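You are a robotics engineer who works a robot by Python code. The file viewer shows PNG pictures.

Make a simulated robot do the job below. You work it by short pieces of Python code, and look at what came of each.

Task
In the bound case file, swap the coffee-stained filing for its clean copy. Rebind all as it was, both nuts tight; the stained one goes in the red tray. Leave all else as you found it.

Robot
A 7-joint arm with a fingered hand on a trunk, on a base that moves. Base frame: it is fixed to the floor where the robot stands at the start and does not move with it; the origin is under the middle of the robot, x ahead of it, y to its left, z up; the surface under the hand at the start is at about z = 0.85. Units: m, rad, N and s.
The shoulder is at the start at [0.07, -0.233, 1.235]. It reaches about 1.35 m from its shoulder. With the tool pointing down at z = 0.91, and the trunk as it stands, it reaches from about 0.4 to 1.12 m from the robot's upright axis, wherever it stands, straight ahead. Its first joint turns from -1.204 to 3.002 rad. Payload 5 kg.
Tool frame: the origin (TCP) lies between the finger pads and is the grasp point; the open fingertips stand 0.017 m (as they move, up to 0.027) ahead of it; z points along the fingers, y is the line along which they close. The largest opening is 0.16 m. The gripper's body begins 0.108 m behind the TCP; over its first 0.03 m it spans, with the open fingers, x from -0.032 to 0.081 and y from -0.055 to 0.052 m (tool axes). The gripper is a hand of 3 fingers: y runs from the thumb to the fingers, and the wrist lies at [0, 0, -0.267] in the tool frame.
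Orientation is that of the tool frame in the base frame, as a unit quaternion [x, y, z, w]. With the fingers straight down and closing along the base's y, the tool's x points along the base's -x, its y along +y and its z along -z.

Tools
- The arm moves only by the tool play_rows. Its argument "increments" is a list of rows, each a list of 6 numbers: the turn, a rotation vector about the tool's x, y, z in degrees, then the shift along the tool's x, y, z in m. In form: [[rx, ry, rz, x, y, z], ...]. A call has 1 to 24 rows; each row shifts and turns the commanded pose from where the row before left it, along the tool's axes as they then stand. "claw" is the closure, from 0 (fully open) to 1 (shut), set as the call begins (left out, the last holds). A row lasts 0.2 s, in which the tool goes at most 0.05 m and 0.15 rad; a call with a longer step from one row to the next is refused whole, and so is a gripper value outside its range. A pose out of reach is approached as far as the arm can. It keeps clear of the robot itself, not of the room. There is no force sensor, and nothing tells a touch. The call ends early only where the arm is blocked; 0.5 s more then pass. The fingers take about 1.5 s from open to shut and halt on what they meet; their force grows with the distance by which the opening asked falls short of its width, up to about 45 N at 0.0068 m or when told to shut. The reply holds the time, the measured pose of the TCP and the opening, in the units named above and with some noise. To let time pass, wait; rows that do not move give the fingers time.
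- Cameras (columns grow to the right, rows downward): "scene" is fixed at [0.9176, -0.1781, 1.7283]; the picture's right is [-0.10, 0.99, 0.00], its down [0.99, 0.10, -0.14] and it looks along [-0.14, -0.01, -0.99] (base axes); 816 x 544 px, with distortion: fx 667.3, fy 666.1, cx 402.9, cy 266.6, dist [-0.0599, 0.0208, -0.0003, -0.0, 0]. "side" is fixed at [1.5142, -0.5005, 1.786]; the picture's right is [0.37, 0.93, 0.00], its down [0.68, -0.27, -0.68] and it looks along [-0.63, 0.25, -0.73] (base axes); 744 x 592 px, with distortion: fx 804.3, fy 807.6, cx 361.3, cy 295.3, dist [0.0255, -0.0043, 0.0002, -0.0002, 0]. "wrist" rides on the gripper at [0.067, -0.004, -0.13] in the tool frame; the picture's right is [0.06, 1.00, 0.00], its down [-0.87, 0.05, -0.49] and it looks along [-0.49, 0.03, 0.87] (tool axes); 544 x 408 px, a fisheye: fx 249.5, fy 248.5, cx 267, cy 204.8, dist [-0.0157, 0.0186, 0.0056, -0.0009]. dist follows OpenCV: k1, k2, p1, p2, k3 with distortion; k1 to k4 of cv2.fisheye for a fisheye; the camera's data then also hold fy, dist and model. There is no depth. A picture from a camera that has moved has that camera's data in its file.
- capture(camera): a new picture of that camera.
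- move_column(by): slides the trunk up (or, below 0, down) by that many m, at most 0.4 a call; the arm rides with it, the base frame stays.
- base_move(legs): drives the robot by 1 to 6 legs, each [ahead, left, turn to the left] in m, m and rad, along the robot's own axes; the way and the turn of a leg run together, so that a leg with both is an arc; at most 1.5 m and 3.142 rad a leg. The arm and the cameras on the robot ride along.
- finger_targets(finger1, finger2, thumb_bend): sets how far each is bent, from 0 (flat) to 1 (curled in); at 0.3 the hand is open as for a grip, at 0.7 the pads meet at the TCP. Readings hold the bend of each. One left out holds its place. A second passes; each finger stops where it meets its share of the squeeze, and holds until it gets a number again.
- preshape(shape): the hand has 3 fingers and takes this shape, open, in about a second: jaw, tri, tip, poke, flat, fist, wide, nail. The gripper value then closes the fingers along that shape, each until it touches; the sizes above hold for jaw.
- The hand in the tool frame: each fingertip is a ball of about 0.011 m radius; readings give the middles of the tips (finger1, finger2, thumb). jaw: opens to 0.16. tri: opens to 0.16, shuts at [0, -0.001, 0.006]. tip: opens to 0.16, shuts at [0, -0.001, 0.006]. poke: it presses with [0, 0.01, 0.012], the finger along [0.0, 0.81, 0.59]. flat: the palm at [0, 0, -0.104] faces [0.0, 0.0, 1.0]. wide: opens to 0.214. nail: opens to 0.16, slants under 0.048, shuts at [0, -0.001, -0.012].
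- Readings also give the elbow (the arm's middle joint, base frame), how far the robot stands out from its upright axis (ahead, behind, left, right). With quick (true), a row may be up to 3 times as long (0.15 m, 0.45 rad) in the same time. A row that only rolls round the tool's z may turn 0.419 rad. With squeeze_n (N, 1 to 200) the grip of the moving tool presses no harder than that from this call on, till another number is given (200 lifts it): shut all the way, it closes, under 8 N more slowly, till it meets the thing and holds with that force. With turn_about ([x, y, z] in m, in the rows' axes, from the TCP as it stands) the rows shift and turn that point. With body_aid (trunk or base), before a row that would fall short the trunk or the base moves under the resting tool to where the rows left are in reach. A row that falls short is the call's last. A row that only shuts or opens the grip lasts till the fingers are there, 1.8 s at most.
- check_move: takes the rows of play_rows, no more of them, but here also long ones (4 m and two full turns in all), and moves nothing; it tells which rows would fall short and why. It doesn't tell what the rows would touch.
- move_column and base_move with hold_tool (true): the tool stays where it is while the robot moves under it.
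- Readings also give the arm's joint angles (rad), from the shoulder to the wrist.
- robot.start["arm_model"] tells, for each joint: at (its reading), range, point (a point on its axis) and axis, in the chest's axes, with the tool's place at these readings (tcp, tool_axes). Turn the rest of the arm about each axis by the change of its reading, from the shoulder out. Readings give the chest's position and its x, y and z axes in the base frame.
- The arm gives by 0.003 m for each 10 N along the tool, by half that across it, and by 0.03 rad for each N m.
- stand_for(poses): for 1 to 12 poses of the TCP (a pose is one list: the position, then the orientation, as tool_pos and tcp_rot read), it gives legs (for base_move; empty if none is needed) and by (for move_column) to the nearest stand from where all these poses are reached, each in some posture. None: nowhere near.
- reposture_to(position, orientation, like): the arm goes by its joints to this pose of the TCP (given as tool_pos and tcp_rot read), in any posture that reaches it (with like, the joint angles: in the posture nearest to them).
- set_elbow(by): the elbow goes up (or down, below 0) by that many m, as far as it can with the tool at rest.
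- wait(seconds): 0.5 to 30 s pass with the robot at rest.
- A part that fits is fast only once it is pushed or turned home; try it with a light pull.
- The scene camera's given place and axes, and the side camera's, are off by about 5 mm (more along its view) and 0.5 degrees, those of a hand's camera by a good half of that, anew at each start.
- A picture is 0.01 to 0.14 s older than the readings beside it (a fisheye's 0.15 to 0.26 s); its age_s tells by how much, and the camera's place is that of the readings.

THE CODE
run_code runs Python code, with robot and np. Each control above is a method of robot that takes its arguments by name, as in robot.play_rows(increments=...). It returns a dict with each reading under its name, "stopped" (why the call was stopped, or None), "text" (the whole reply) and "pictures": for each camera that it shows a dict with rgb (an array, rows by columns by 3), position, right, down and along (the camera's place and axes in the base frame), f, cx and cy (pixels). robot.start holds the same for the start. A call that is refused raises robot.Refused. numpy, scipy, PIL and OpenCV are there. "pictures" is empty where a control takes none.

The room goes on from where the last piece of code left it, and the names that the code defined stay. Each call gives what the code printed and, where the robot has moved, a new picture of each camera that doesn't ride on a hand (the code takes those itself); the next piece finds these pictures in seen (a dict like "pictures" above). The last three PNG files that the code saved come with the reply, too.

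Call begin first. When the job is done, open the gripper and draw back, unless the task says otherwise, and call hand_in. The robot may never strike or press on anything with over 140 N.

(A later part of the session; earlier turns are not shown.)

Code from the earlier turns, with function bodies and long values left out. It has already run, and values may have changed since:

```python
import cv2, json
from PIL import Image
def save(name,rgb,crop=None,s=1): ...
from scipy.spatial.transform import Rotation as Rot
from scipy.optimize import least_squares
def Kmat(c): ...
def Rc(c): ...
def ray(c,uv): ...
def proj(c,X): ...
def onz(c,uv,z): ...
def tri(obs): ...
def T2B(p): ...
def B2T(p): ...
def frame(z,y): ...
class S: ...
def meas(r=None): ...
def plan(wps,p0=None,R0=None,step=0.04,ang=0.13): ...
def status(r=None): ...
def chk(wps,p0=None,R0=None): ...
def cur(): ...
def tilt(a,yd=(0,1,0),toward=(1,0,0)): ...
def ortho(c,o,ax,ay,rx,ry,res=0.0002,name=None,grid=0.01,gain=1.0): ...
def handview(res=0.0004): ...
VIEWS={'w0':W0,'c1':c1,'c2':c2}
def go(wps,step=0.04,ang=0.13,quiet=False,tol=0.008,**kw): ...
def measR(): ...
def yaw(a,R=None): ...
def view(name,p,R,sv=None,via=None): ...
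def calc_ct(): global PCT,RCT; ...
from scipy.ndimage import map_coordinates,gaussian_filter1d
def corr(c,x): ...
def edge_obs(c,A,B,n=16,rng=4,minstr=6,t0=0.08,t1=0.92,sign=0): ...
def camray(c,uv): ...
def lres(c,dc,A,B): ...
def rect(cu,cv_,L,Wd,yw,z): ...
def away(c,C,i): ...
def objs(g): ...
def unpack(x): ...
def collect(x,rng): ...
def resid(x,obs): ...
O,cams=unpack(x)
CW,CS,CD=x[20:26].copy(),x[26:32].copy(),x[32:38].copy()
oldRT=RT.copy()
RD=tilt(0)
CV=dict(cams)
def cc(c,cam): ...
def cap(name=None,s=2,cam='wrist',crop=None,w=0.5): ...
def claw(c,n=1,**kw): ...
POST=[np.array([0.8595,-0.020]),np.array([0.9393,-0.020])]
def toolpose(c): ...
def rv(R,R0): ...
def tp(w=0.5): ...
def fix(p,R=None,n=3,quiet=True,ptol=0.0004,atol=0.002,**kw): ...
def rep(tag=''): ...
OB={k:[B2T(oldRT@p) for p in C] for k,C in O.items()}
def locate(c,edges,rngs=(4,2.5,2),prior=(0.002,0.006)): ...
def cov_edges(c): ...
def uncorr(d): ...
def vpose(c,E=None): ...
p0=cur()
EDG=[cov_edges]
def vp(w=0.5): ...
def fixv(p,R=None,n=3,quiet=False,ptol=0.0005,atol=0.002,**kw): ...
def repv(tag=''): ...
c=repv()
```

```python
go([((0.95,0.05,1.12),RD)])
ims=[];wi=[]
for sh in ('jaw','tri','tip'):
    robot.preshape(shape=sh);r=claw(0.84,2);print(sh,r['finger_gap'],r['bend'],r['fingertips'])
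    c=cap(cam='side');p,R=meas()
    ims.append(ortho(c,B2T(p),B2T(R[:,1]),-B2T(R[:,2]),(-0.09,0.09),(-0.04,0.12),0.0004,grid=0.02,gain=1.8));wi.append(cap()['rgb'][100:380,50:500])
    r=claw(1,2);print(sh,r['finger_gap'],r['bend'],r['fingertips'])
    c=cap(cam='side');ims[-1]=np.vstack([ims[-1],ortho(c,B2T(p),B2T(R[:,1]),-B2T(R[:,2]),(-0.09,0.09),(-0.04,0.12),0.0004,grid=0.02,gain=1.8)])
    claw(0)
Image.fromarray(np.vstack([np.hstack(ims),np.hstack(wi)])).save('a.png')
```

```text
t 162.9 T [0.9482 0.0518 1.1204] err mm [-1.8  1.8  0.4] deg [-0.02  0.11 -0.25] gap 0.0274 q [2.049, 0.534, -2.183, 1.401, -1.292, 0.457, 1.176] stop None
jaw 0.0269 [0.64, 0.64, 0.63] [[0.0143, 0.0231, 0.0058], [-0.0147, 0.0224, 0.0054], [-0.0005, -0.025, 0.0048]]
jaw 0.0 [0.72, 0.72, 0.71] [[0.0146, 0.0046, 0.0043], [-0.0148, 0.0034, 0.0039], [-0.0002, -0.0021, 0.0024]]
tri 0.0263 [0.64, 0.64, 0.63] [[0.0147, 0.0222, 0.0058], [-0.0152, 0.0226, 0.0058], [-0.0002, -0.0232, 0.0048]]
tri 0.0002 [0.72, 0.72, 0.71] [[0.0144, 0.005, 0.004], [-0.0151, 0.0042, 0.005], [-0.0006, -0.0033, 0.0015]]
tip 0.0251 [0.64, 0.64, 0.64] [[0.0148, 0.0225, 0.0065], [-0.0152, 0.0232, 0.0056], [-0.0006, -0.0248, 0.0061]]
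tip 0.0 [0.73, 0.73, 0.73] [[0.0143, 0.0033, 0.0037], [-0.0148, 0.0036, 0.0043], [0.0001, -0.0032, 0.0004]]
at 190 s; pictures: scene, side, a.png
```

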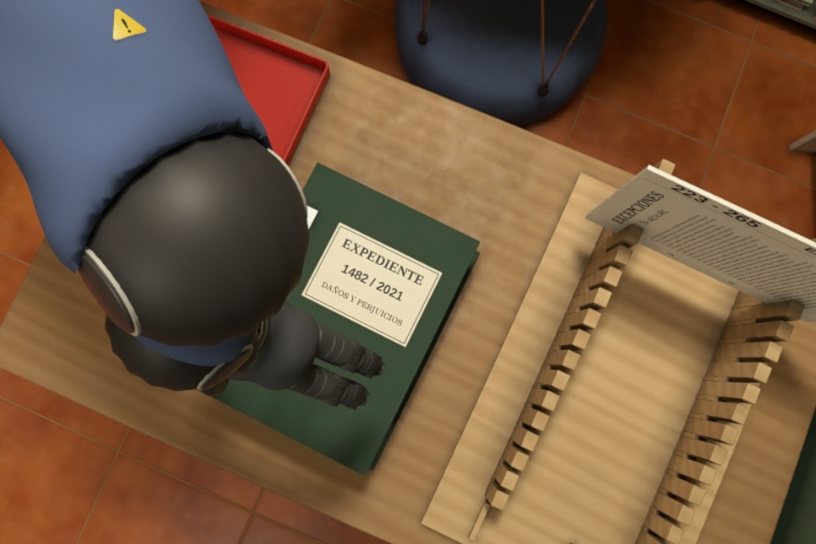

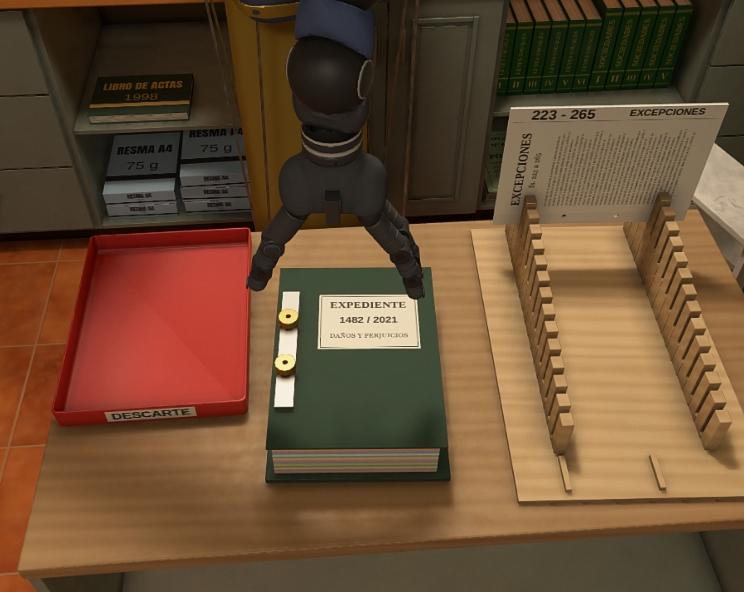

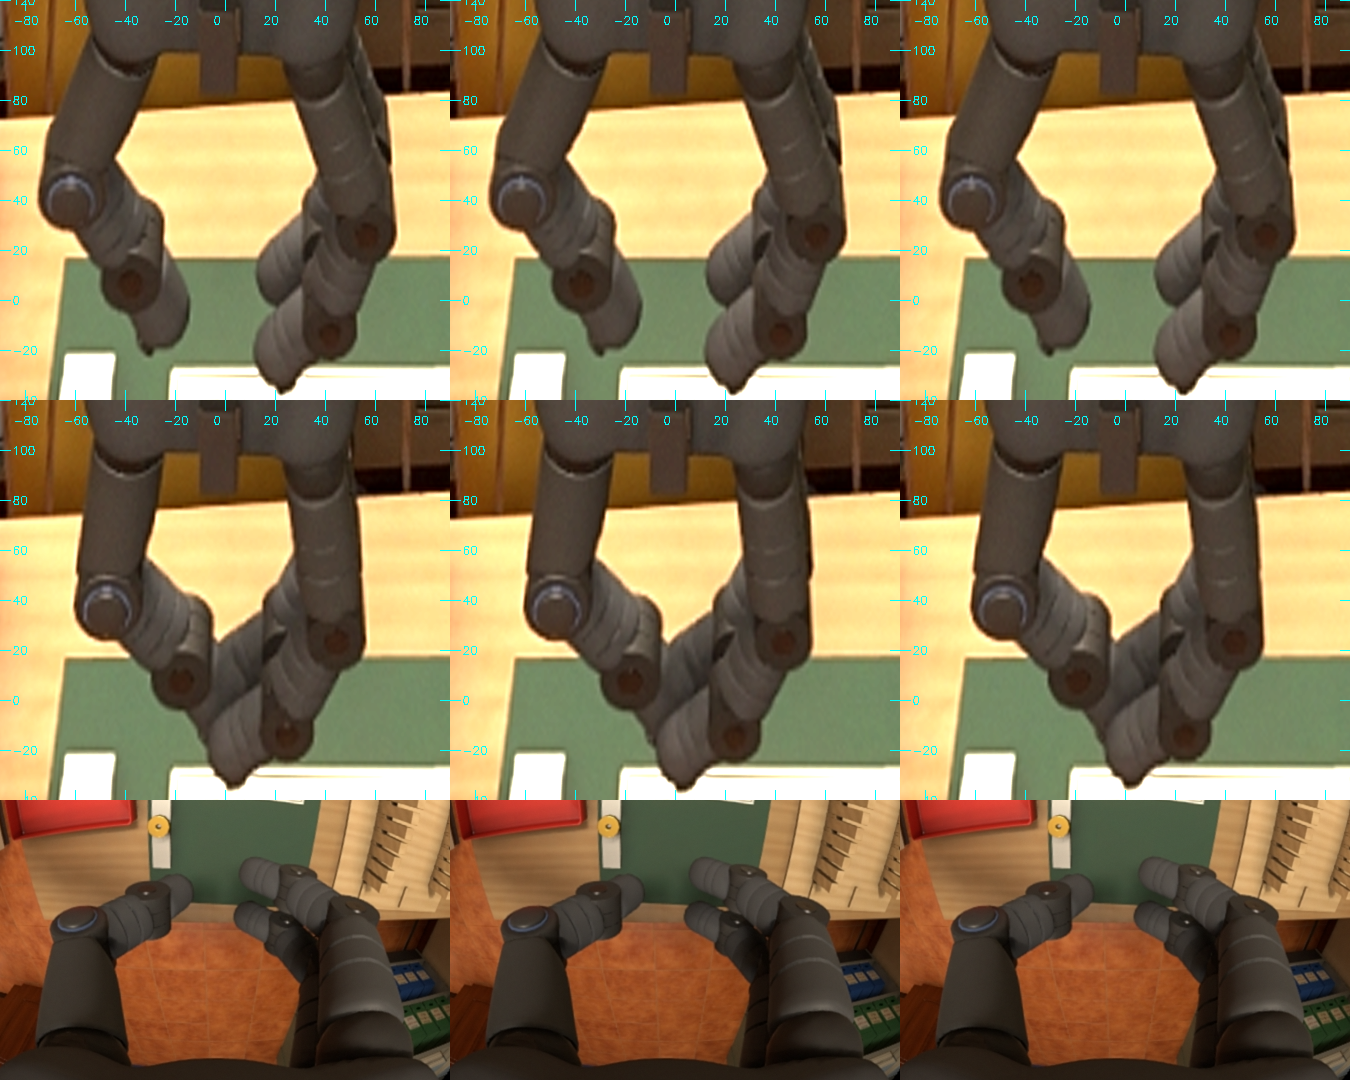

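```python
NOFF=np.array([0,0.0018,0.])
def npose(k,a,z):
    R=yaw(a);return (np.r_[POST[k],z]-B2T(R@NOFF),R)
robot.preshape(shape='tri');claw(0.74)
go([npose(0,-80,1.03),npose(0,-80,0.975)])
c=fixv(*npose(0,-80,0.975))
go([npose(0,-80,0.9625)],step=0.005,quiet=True)
c=fixv(*npose(0,-80,0.9608),n=2)
a=c['rgb'][100:300,150:400]
r=claw(1,3,squeeze_n=25)
c=repv('closed');save('a.png',np.hstack([a,c['rgb'][100:300,150:400]]),s=3)
print(S.last['joint angles'])
```

```text
t 196.2 T [ 0.8571 -0.02    0.9719] err mm [-0.6  0.4 -3.1] deg [-0.11 -0.2  -0.33] gap 0.0423 q [1.887, 0.754, -2.103, 1.721, -1.234, 0.171, 2.704] stop None
fixv 3 [ 0.27  0.19 -0.41] [0.16 0.13 0.08]
fixv 2 [-0.07  0.27 -0.  ] [-0.36 -0.    0.08]
closed cmd [857.7 -20.3 960.8] err [-0.25  0.4  -0.48] [-0.15 -0.37 -0.2 ] gap 0.0172 tips [[14.2, 13.6, 5.1], [-15.0, 18.3, 5.4], [0.3, -19.4, 4.1]]
[1.88, 0.744, -2.121, 1.719, -1.211, 0.159, 2.71]
at 206 s; pictures: scene, side, a.png
```

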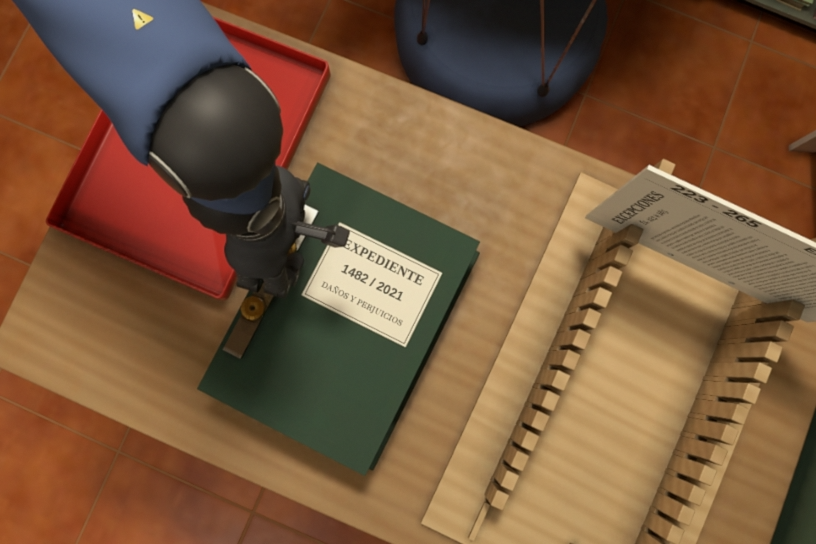

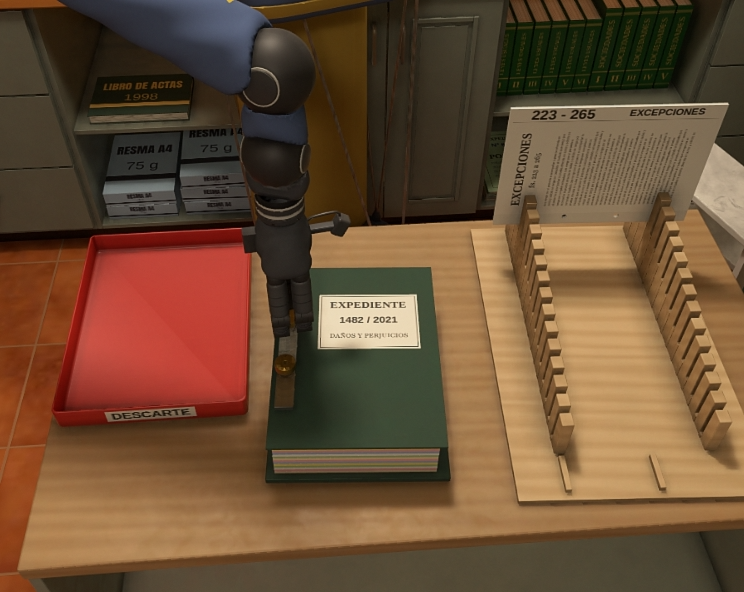

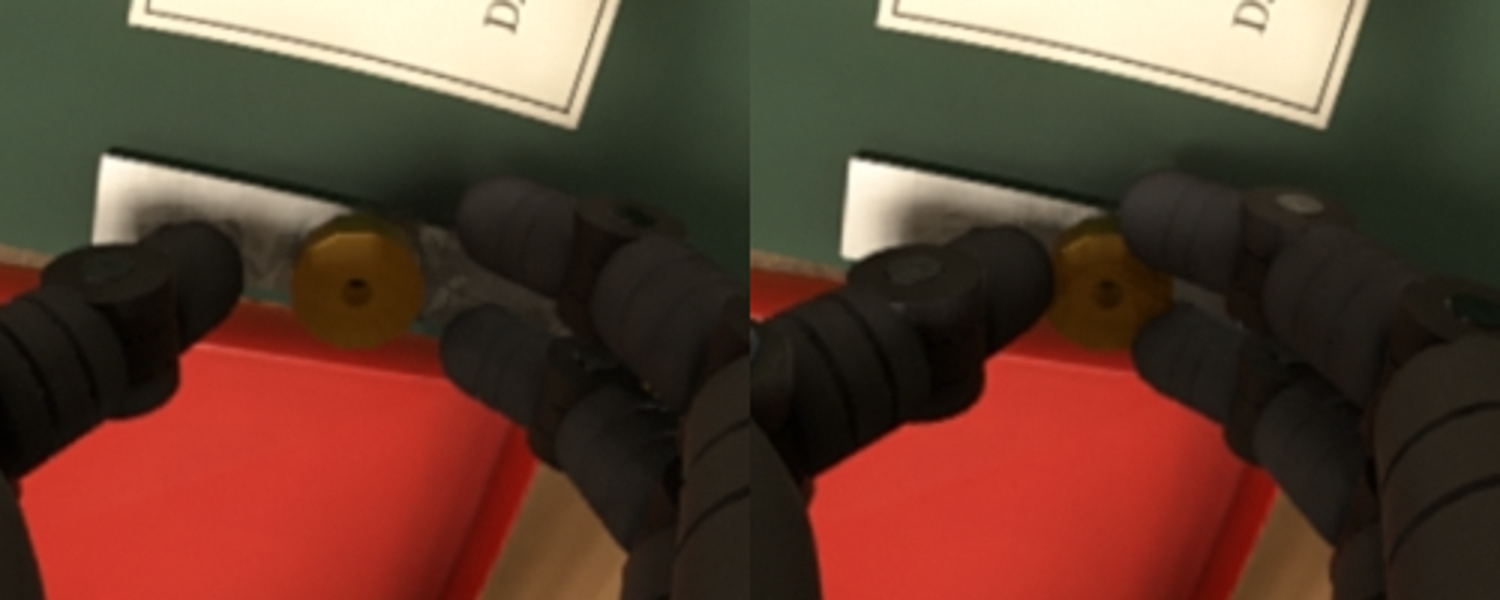

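```python
def toolcam():
    "camera dict in the tool frame"
    c=dict(VIEWS['k0']);c['position']=PCT.copy();c['right'],c['down'],c['along']=RCT.T;return corr(c,CW)
def overlay(c,crop=(150,100,400,300),s=4,gain=2.0,r=0.011,extra=[]):
    tc=toolcam();im=np.array(Image.fromarray(c['rgb']).crop(crop).resize(((crop[2]-crop[0])*s,(crop[3]-crop[1])*s),Image.BICUBIC));im=np.clip(im*gain,0,255).astype(np.uint8)
    f=lambda uv:(int((uv[0]-crop[0]+.5)*s),int((uv[1]-crop[1]+.5)*s))
    for t in c['r']['fingertips']:
        t=np.array(t);d=t-tc['position'];d/=np.linalg.norm(d);a=np.cross(d,[1,0,0]);a/=np.linalg.norm(a);b=np.cross(d,a)
        for an in np.linspace(0,6.28,40): cv2.circle(im,f(proj(tc,t+r*(a*np.cos(an)+b*np.sin(an)))),1,(0,255,0),-1)
    for P in extra: cv2.circle(im,f(proj(c,T2B(P))),1,(0,255,255),-1)
    return im
ring=lambda k,z,r=0.014:[np.r_[POST[k]+r*np.array([np.cos(a),np.sin(a)]),z] for a in np.linspace(0,6.28,40)]
Image.fromarray(overlay(c,extra=ring(0,0.955)+ring(0,0.955,0.0035))).save('a.png')
```

```text
at 206 s; pictures: a.png
```

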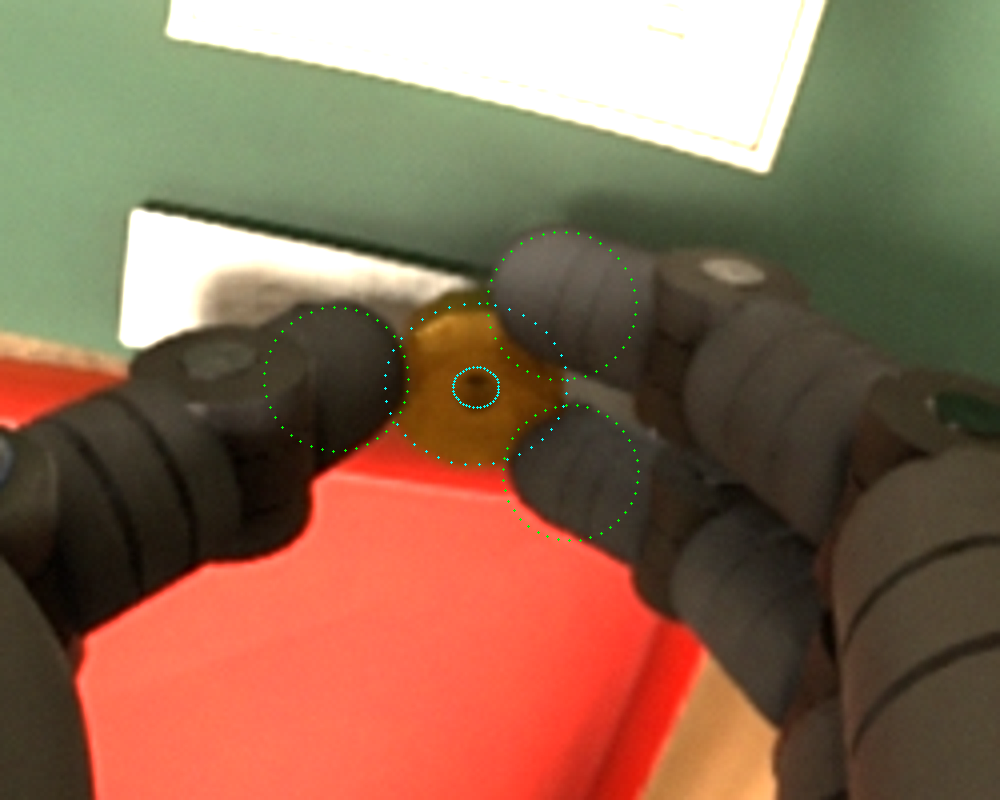

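```python
def nutview(c,k,z=0.955,res=0.00015,gain=2.0):
    return ortho(c,(POST[k][0],POST[k][1],z),(0,1,0),(-1,0,0),(-0.022,0.022),(-0.022,0.022),res,grid=0,gain=gain)
def turn(k,a0,a1,z0,z1=None,da=7.0,**kw):
    z1=z0 if z1 is None else z1;n=max(1,int(np.ceil(abs(a1-a0)/da)))
    go([npose(k,a0+(a1-a0)*i/n,z0+(z1-z0)*i/n) for i in range(1,n+1)],quiet=True,**kw)
ims=[nutview(c,0)]
for a in (-75,-70,-65,-60):
    turn(0,a-5,a,0.9606);c=repv(a);ims.append(nutview(c,0))
Image.fromarray(np.hstack(ims)).save('a.png')
```

```text
-75 cmd [857.8 -20.5 960.6] err [-0.13  0.17 -0.25] [-0.1  -0.13 -0.11] gap 0.0173 tips [[14.2, 13.6, 5.1], [-15.0, 18.3, 5.4], [0.3, -19.4, 4.1]]
-70 cmd [857.8 -20.6 960.6] err [-0.41 -0.64 -0.15] [ 0.03 -0.14 -0.42] gap 0.0172 tips [[14.8, 14.9, 6.3], [-15.0, 18.3, 5.4], [0.0, -19.1, 4.4]]
-65 cmd [857.9 -20.8 960.6] err [ 0.01 -1.16  0.13] [ 0.04  0.07 -0.48] gap 0.0172 tips [[15.4, 16.2, 6.5], [-14.6, 16.8, 5.8], [0.0, -19.1, 2.7]]
-60 cmd [857.9 -20.9 960.6] err [ 0.26 -1.48  0.22] [ 0.03  0.22 -0.99] gap 0.0172 tips [[15.4, 16.2, 6.5], [-15.0, 16.1, 6.3], [0.0, -19.1, 2.7]]
at 210 s; pictures: scene, side, a.png
```

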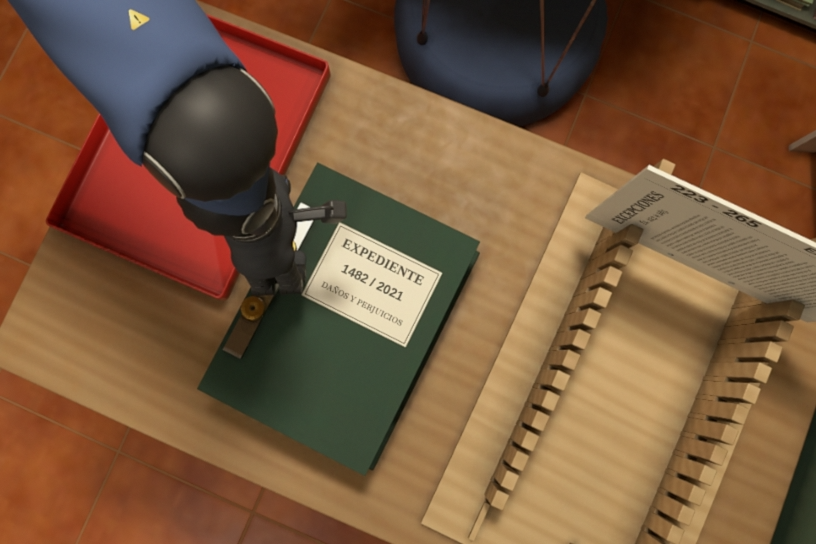

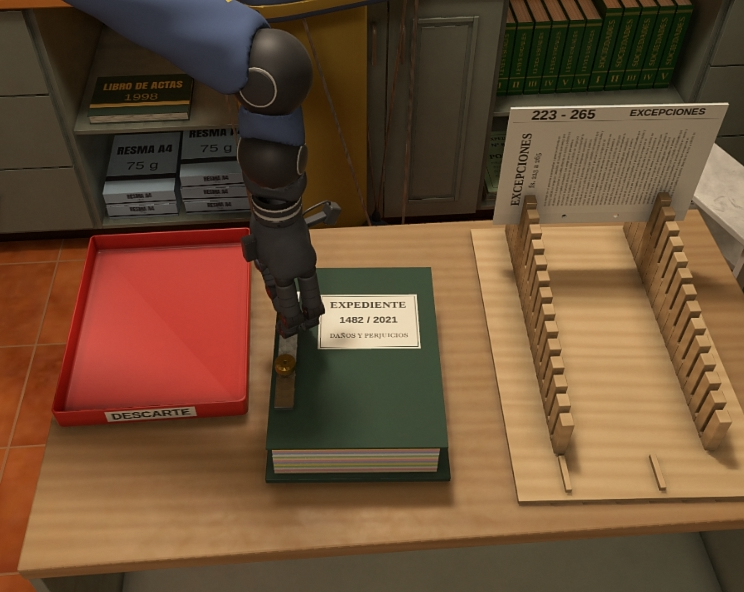

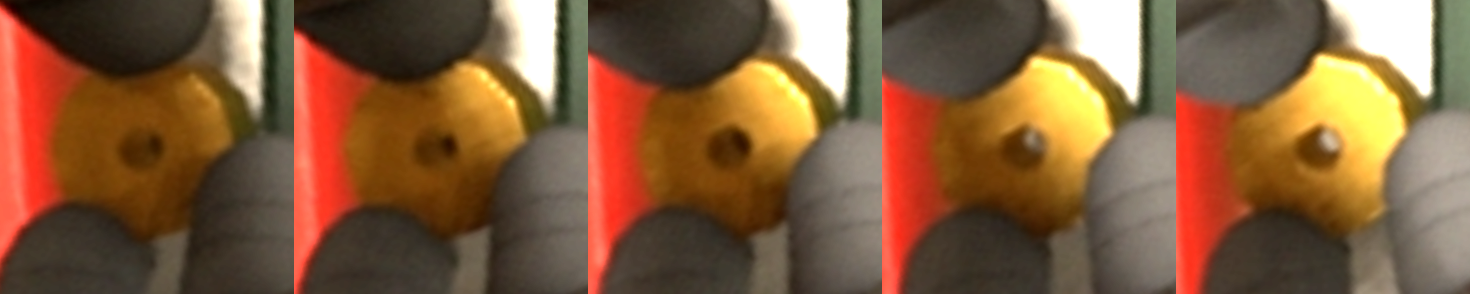

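```python
ims=[nutview(c,0,gain=1.3)]
for a in (-55,-50,-45,-40):
    turn(0,a-5,a,0.9606);c=repv(a);ims.append(nutview(c,0,gain=1.3))
Image.fromarray(np.hstack(ims)).save('a.png')
```

```text
-55 cmd [858.  -21.  960.6] err [ 0.49 -1.51 -0.01] [-0.23 -0.08 -0.64] gap 0.0172 tips [[15.4, 16.2, 6.5], [-15.0, 16.1, 6.3], [0.0, -19.1, 2.7]]
-50 cmd [858.1 -21.2 960.6] err [ 0.49 -1.47  0.08] [-0.06 -0.08 -0.77] gap 0.0171 tips [[15.4, 16.2, 6.5], [-15.0, 16.1, 6.3], [0.0, -19.1, 2.7]]
-45 cmd [858.2 -21.3 960.6] err [ 0.5  -1.41  0.05] [-0.1   0.13 -0.65] gap 0.0171 tips [[15.4, 16.2, 6.5], [-15.0, 16.1, 6.3], [0.0, -19.1, 2.7]]
-40 cmd [858.3 -21.4 960.6] err [ 0.59 -1.23  0.02] [-0.08  0.11 -0.25] gap 0.017 tips [[15.4, 16.2, 6.5], [-15.0, 16.1, 6.3], [0.0, -19.1, 2.7]]
at 214 s; pictures: scene, side, a.png
```

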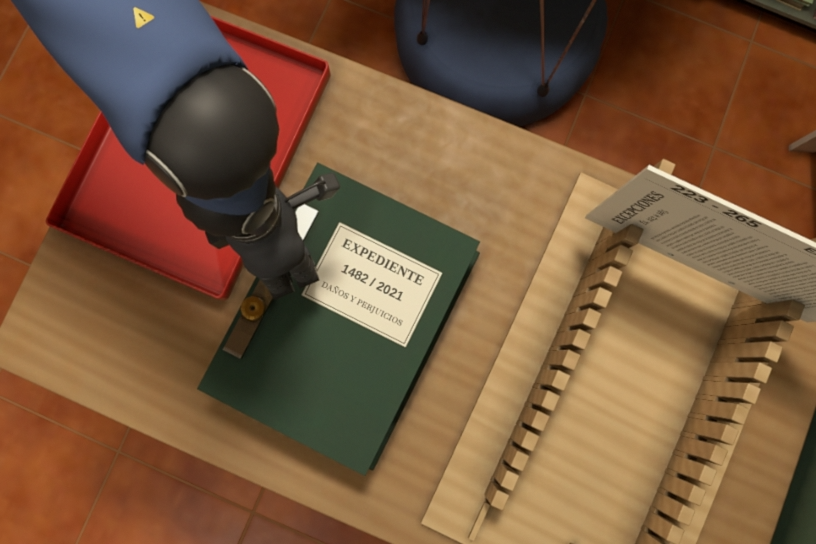

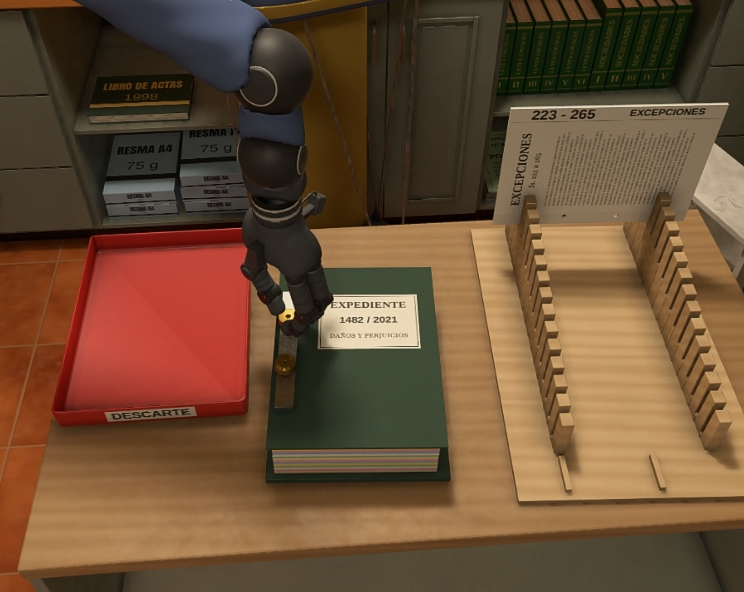

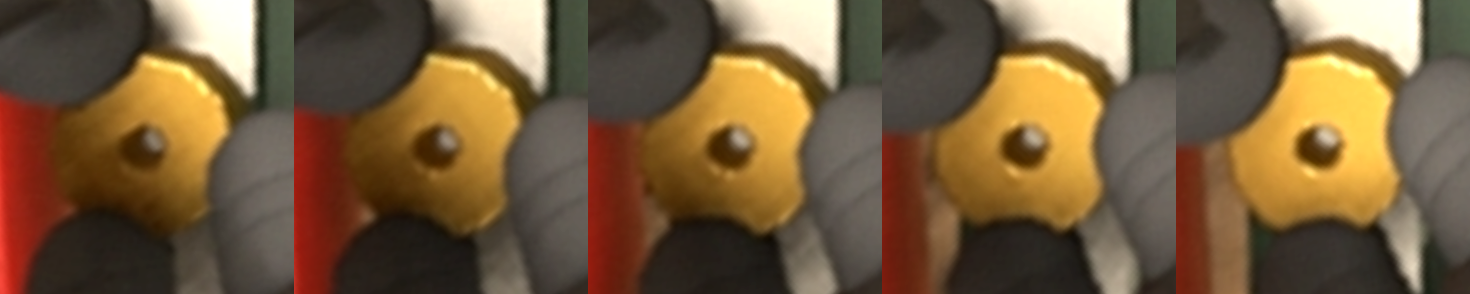

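```python
ims=[];a0=-40;z0=0.9606
for a in (0,60,120,180,230):
    z1=z0+(a-a0)/360*0.002
    turn(0,a0,a,z0,z1);c=repv(a);ims.append(nutview(c,0,gain=1.3));a0=a;z0=z1
print(S.last['joint angles'])
Image.fromarray(np.hstack(ims)).save('a.png');save('w.png',c['rgb'],s=2)
```

```text
0 cmd [859.5 -21.8 960.8] err [ 0.81  0.09 -0.13] [-0.32 -0.1  -0.07] gap 0.017 tips [[15.0, 14.6, 6.1], [-14.9, 15.5, 5.1], [-0.7, -19.9, 3.8]]
60 cmd [861.1 -20.9 961.2] err [-0.17  0.8  -0.05] [-0.48 -0.51  0.06] gap 0.0167 tips [[15.0, 14.6, 6.1], [-15.3, 15.1, 5.8], [-0.7, -19.9, 3.8]]
120 cmd [861.1 -19.1 961.5] err [-0.65  0.24  0.03] [-0.27 -0.56  0.03] gap 0.0167 tips [[15.0, 14.6, 6.1], [-15.3, 15.1, 5.8], [-0.7, -19.9, 3.8]]
180 cmd [859.5 -18.2 961.8] err [-0.52 -0.31  0.25] [-0.01 -0.24 -0.16] gap 0.0167 tips [[15.0, 16.3, 5.9], [-15.2, 15.7, 6.2], [0.2, -19.0, 4.4]]
230 cmd [858.1 -18.8 962.1] err [-0.58 -1.32 -0.71] [ 0.12 -0.43  0.1 ] gap 0.0168 tips [[15.0, 16.3, 5.9], [-15.2, 15.7, 6.2], [0.2, -19.0, 4.4]]
[1.929, 0.719, -2.208, 1.723, -1.145, 0.19, -2.686]
at 227 s; pictures: scene, side, a.png, w.png
```

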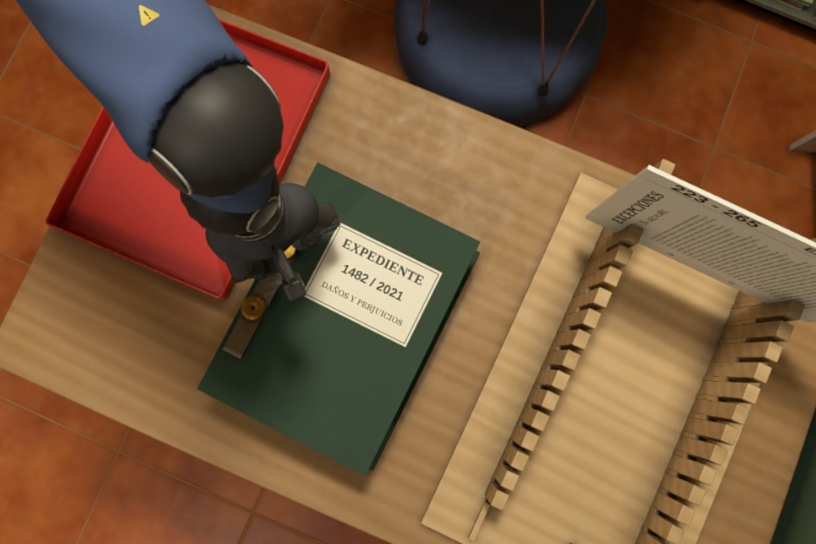

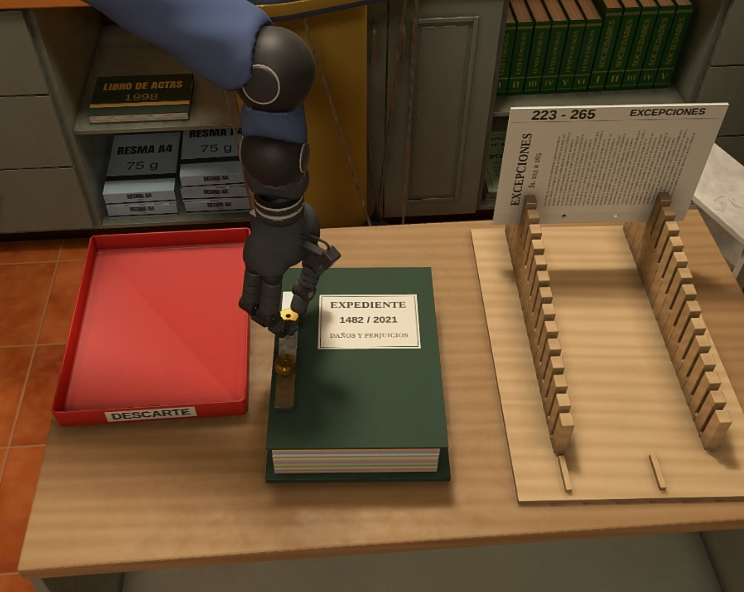

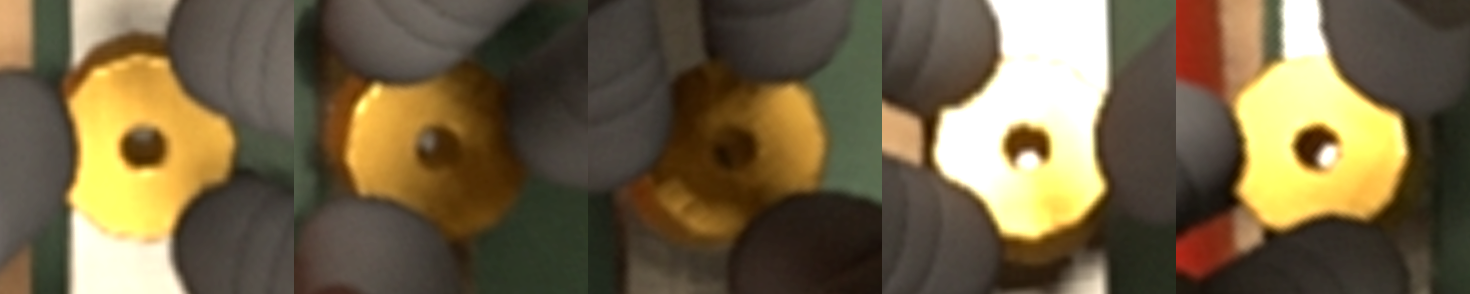

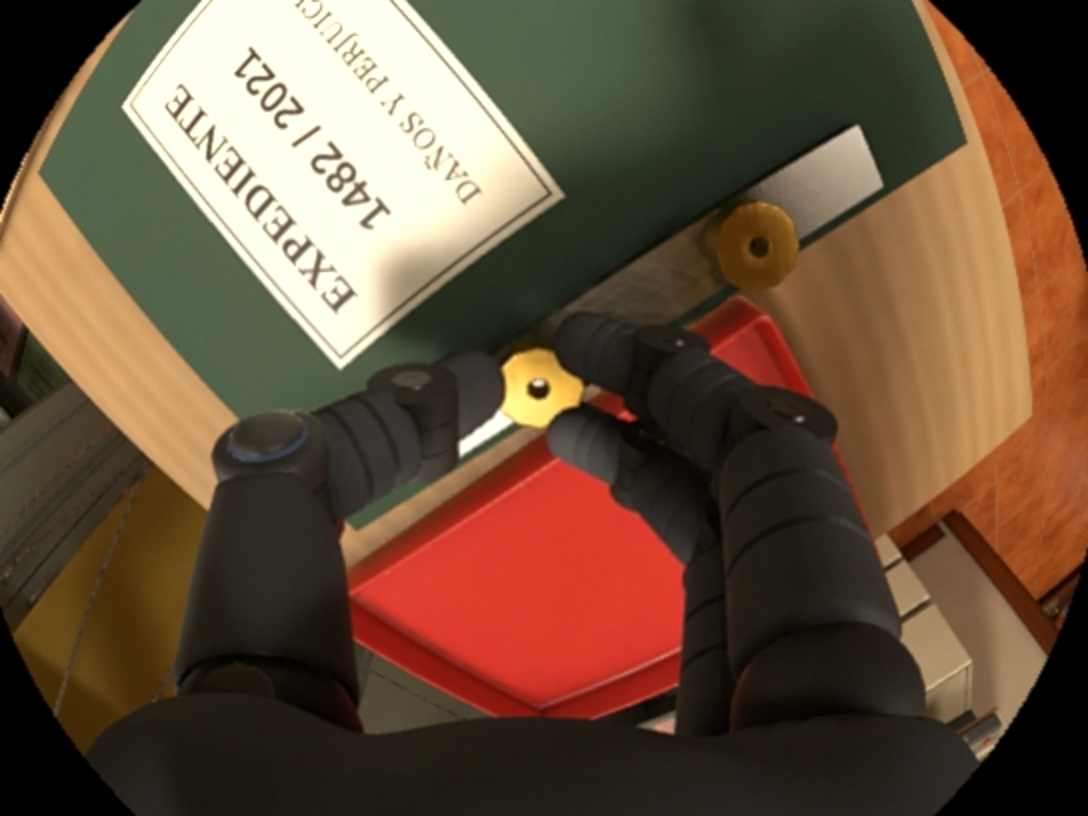

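```python
go([npose(0,230,0.9645)],quiet=True);c=repv('pull');ims=[nutview(c,0,gain=1.0)]
go([npose(0,230,0.9618)],quiet=True);c=repv('back');ims.append(nutview(c,0,gain=1.0))
Image.fromarray(np.hstack(ims)).save('a.png')
```

```text
pull cmd [858.1 -18.8 964.5] err [-0.47 -1.31 -2.61] [ 0.11 -0.32  0.1 ] gap 0.0168 tips [[15.0, 16.3, 5.9], [-15.2, 15.7, 6.2], [0.2, -19.0, 4.4]]
back cmd [858.1 -18.8 961.8] err [-0.65 -1.29 -0.33] [ 0.14 -0.43  0.1 ] gap 0.0168 tips [[15.0, 16.3, 5.9], [-15.2, 15.7, 6.2], [0.2, -19.0, 4.4]]
at 229 s; pictures: scene, side, a.png
```

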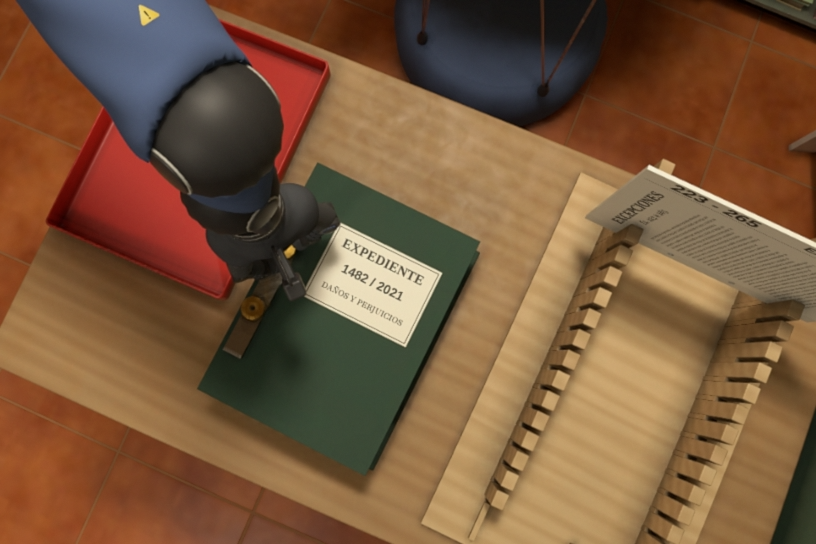

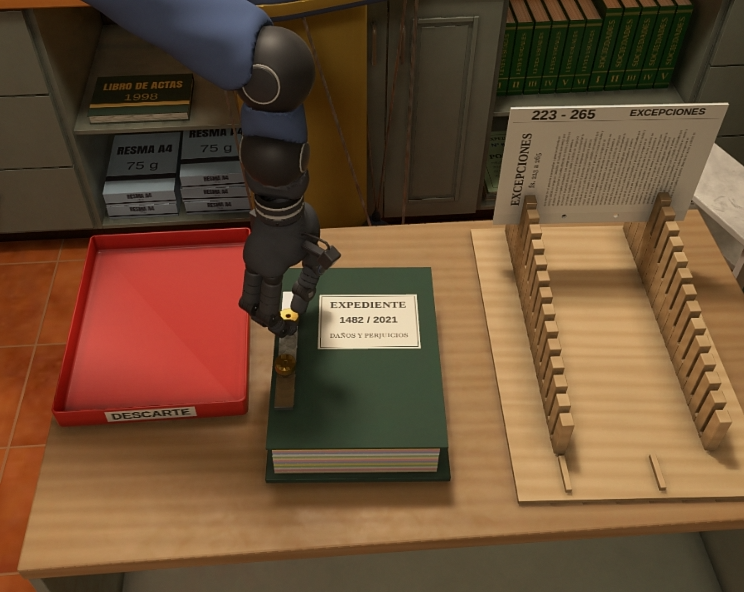

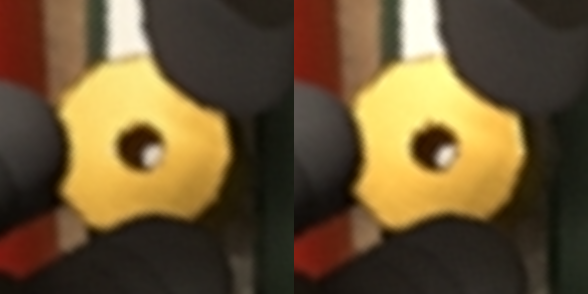

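```python
def nutz(c,k,zg):
    "height of nut top from the outline far from the camera and the hole"
    best=[]
    for z in np.arange(zg-0.004,zg+0.0061,0.00025):
        an=np.linspace(0,2*np.pi,48,endpoint=False);sc=0
        def ringv(r): 
            P=np.c_[POST[k][0]+r*np.cos(an),POST[k][1]+r*np.sin(an),np.full(48,z)];uv=proj(c,T2B(P))
            return map_coordinates(c['rgb'][...,0].astype(float)-c['rgb'][...,2],[uv[:,1],uv[:,0]],order=1)
        best.append(((ringv(0.0043)-ringv(0.0027)).mean(),z))
    return max(best)[1]
def pull(k,a,z):
    go([npose(k,a,z+0.003)],quiet=True);p1,_,_=vp()
    go([npose(k,a,z)],quiet=True);p0,_,c=vp()
    return (p1[2]-p0[2])*1000,p0[2],c
def unscrew(k,z,marks=(75,238),pitch=0.0012,sq=18,a0=-88):
    claw(0.75,1)
    a=S.a;turn(k,a,a0,cur()[2],z+0.0005,da=7.4)
    fixv(*npose(k,a0,z),n=2)
    claw(1,2,squeeze_n=sq);a=a0
    for m in marks:
        z1=z+(m-a)/360*pitch;turn(k,a,m,z,z1);a=m;z=z1;S.a=a
        d,zz,c=pull(k,a,z);print('yaw',a,'z cmd',round(z,4),'is',round(zz,4),'pull gives',round(d,2),'gap',S.last['finger_gap'],'nut z',round(nutz(c,k,z-0.005),4))
        if d>2.0: return True,c
    return False,c
S.a=230
free,c=unscrew(0,0.9612)
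Image.fromarray(overlay(c,gain=1.2,extra=ring(0,0.955)+ring(0,0.955,0.0035))).save('a.png')
```

```text
fixv 2 [-0.22 -0.27  0.08] [-0.32 -0.12  0.29]
yaw 75 z cmd 0.9617 is 0.9611 pull gives 0.69 gap 0.0168 nut z 0.9552
yaw 238 z cmd 0.9623 is 0.9619 pull gives 0.67 gap 0.0152 nut z 0.9575
at 258 s; pictures: scene, side, a.png
```

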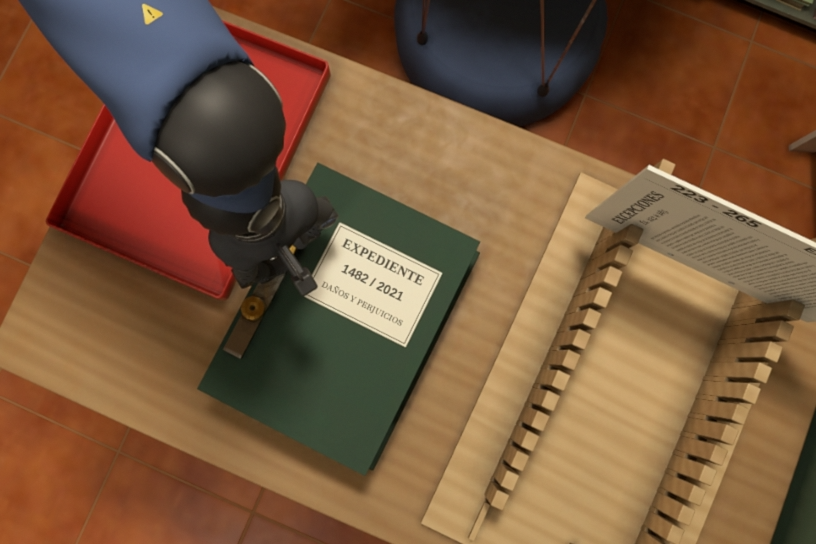

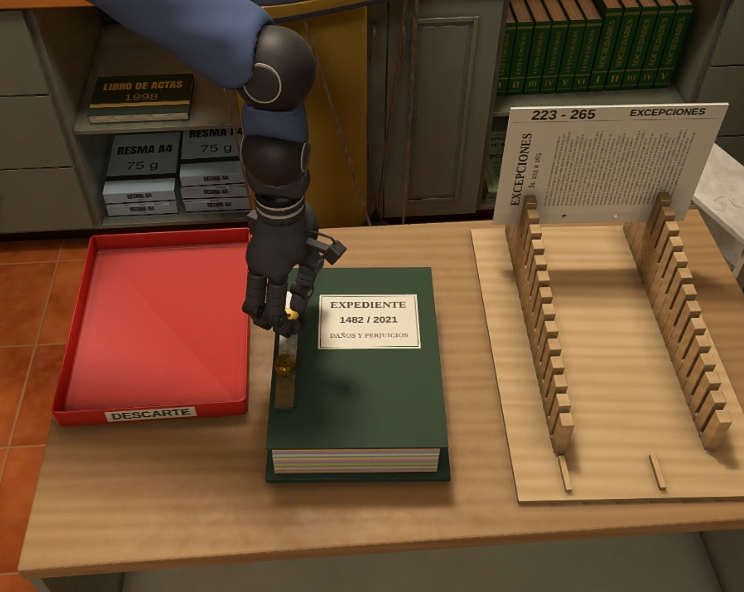

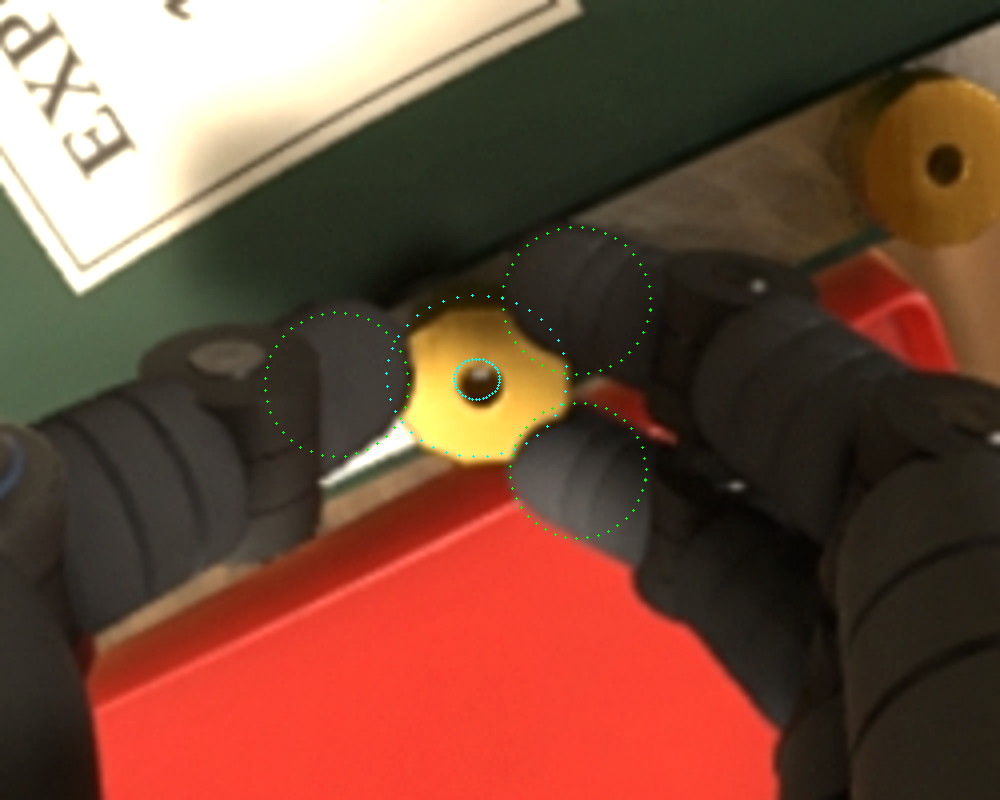

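```python
TURNS=[292+326,0]
for i,z in enumerate((0.9615,0.962,0.9625)):
    free,c=unscrew(0,z);TURNS[0]+=S.a+88
    if free: break
print(free,TURNS)
Image.fromarray(overlay(c,gain=1.2,extra=ring(0,0.955)+ring(0,0.955,0.0035))).save('a.png')
```

```text
fixv 2 [ 0.15 -0.59 -0.09] [-0.37 -0.13 -0.25]
yaw 75 z cmd 0.962 is 0.9616 pull gives 0.26 gap 0.0149 nut z 0.9555
yaw 238 z cmd 0.9626 is 0.962 pull gives 0.38 gap 0.0149 nut z 0.9586
fixv 2 [ 0.18 -0.57 -0.45] [-0.1  -0.01 -0.36]
yaw 75 z cmd 0.9625 is 0.9615 pull gives 0.33 gap 0.0156 nut z 0.9568
yaw 238 z cmd 0.9631 is 0.9619 pull gives 0.3 gap 0.0161 nut z 0.9596
fixv 2 [ 0.15 -0.05  0.16] [-0.2  -0.27 -0.12]
yaw 75 z cmd 0.963 is 0.963 pull gives 0.35 gap 0.0172 nut z 0.964
yaw 238 z cmd 0.9636 is 0.963 pull gives 2.4 gap 0.0172 nut z 0.9593
True [1596, 0]
at 346 s; pictures: scene, side, a.png
```

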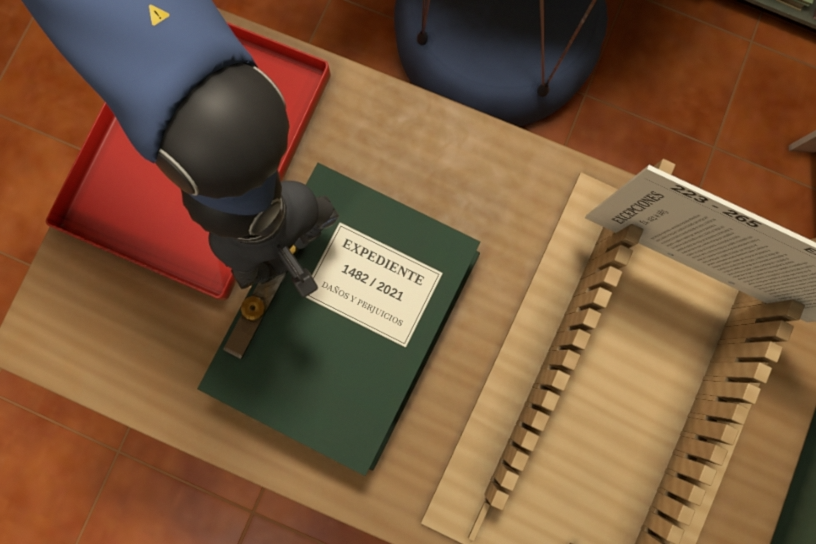

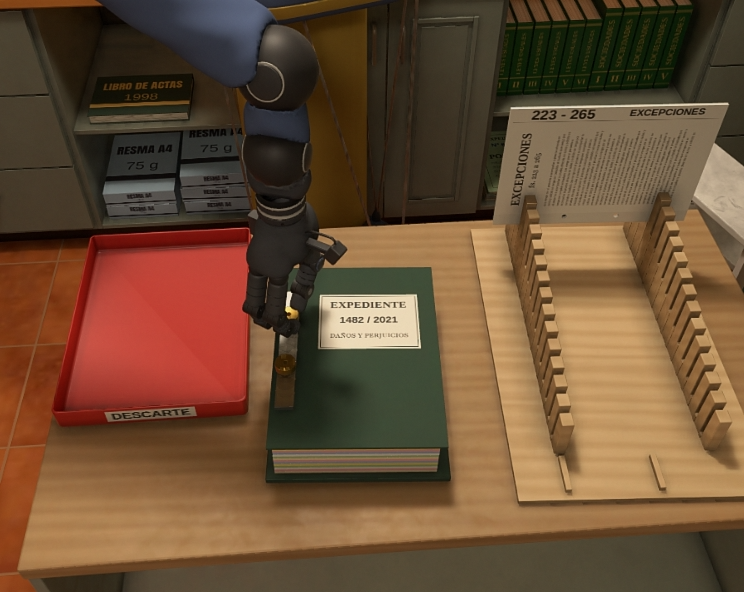

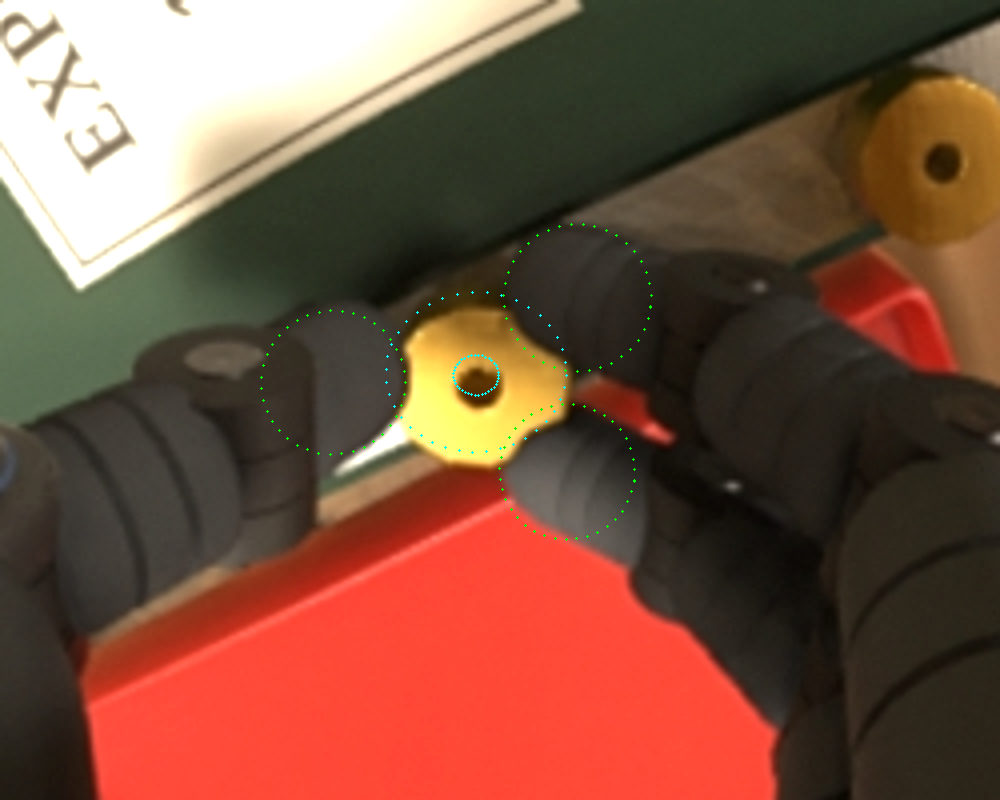

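```python
go([npose(0,238,0.975)],step=0.003,quiet=True);c=repv()
go([npose(0,238,1.0)],step=0.01,quiet=True)
turn(0,238,120,1.0,1.02);turn(0,120,0,1.02,1.03);c=repv();save('w.png',c['rgb'],s=2)
ims=[ortho(CV[k],(0,0,0.85),(0,1,0),(-1,0,0),(-0.42,0.3),(-1.2,-0.5),0.001,grid=0.05) for k in ('scene','side')]
Image.fromarray(np.hstack(ims)).save('a.png')
```

```text
cmd [858. -19. 975.] err [-0.36 -0.39 -0.77] [-0.33  0.02  0.12] gap 0.0172 tips [[15.1, 16.0, 6.5], [-15.1, 17.8, 5.9], [-0.2, -19.9, 3.9]]
 cmd [ 859.5  -21.8 1030. ] err [1.25 2.93 0.84] [-0.46  0.05  0.15] gap 0.018 tips [[15.5, 14.7, 5.9], [-15.1, 17.8, 5.9], [-0.2, -19.9, 3.9]]
at 357 s; pictures: scene, side, w.png, a.png
```

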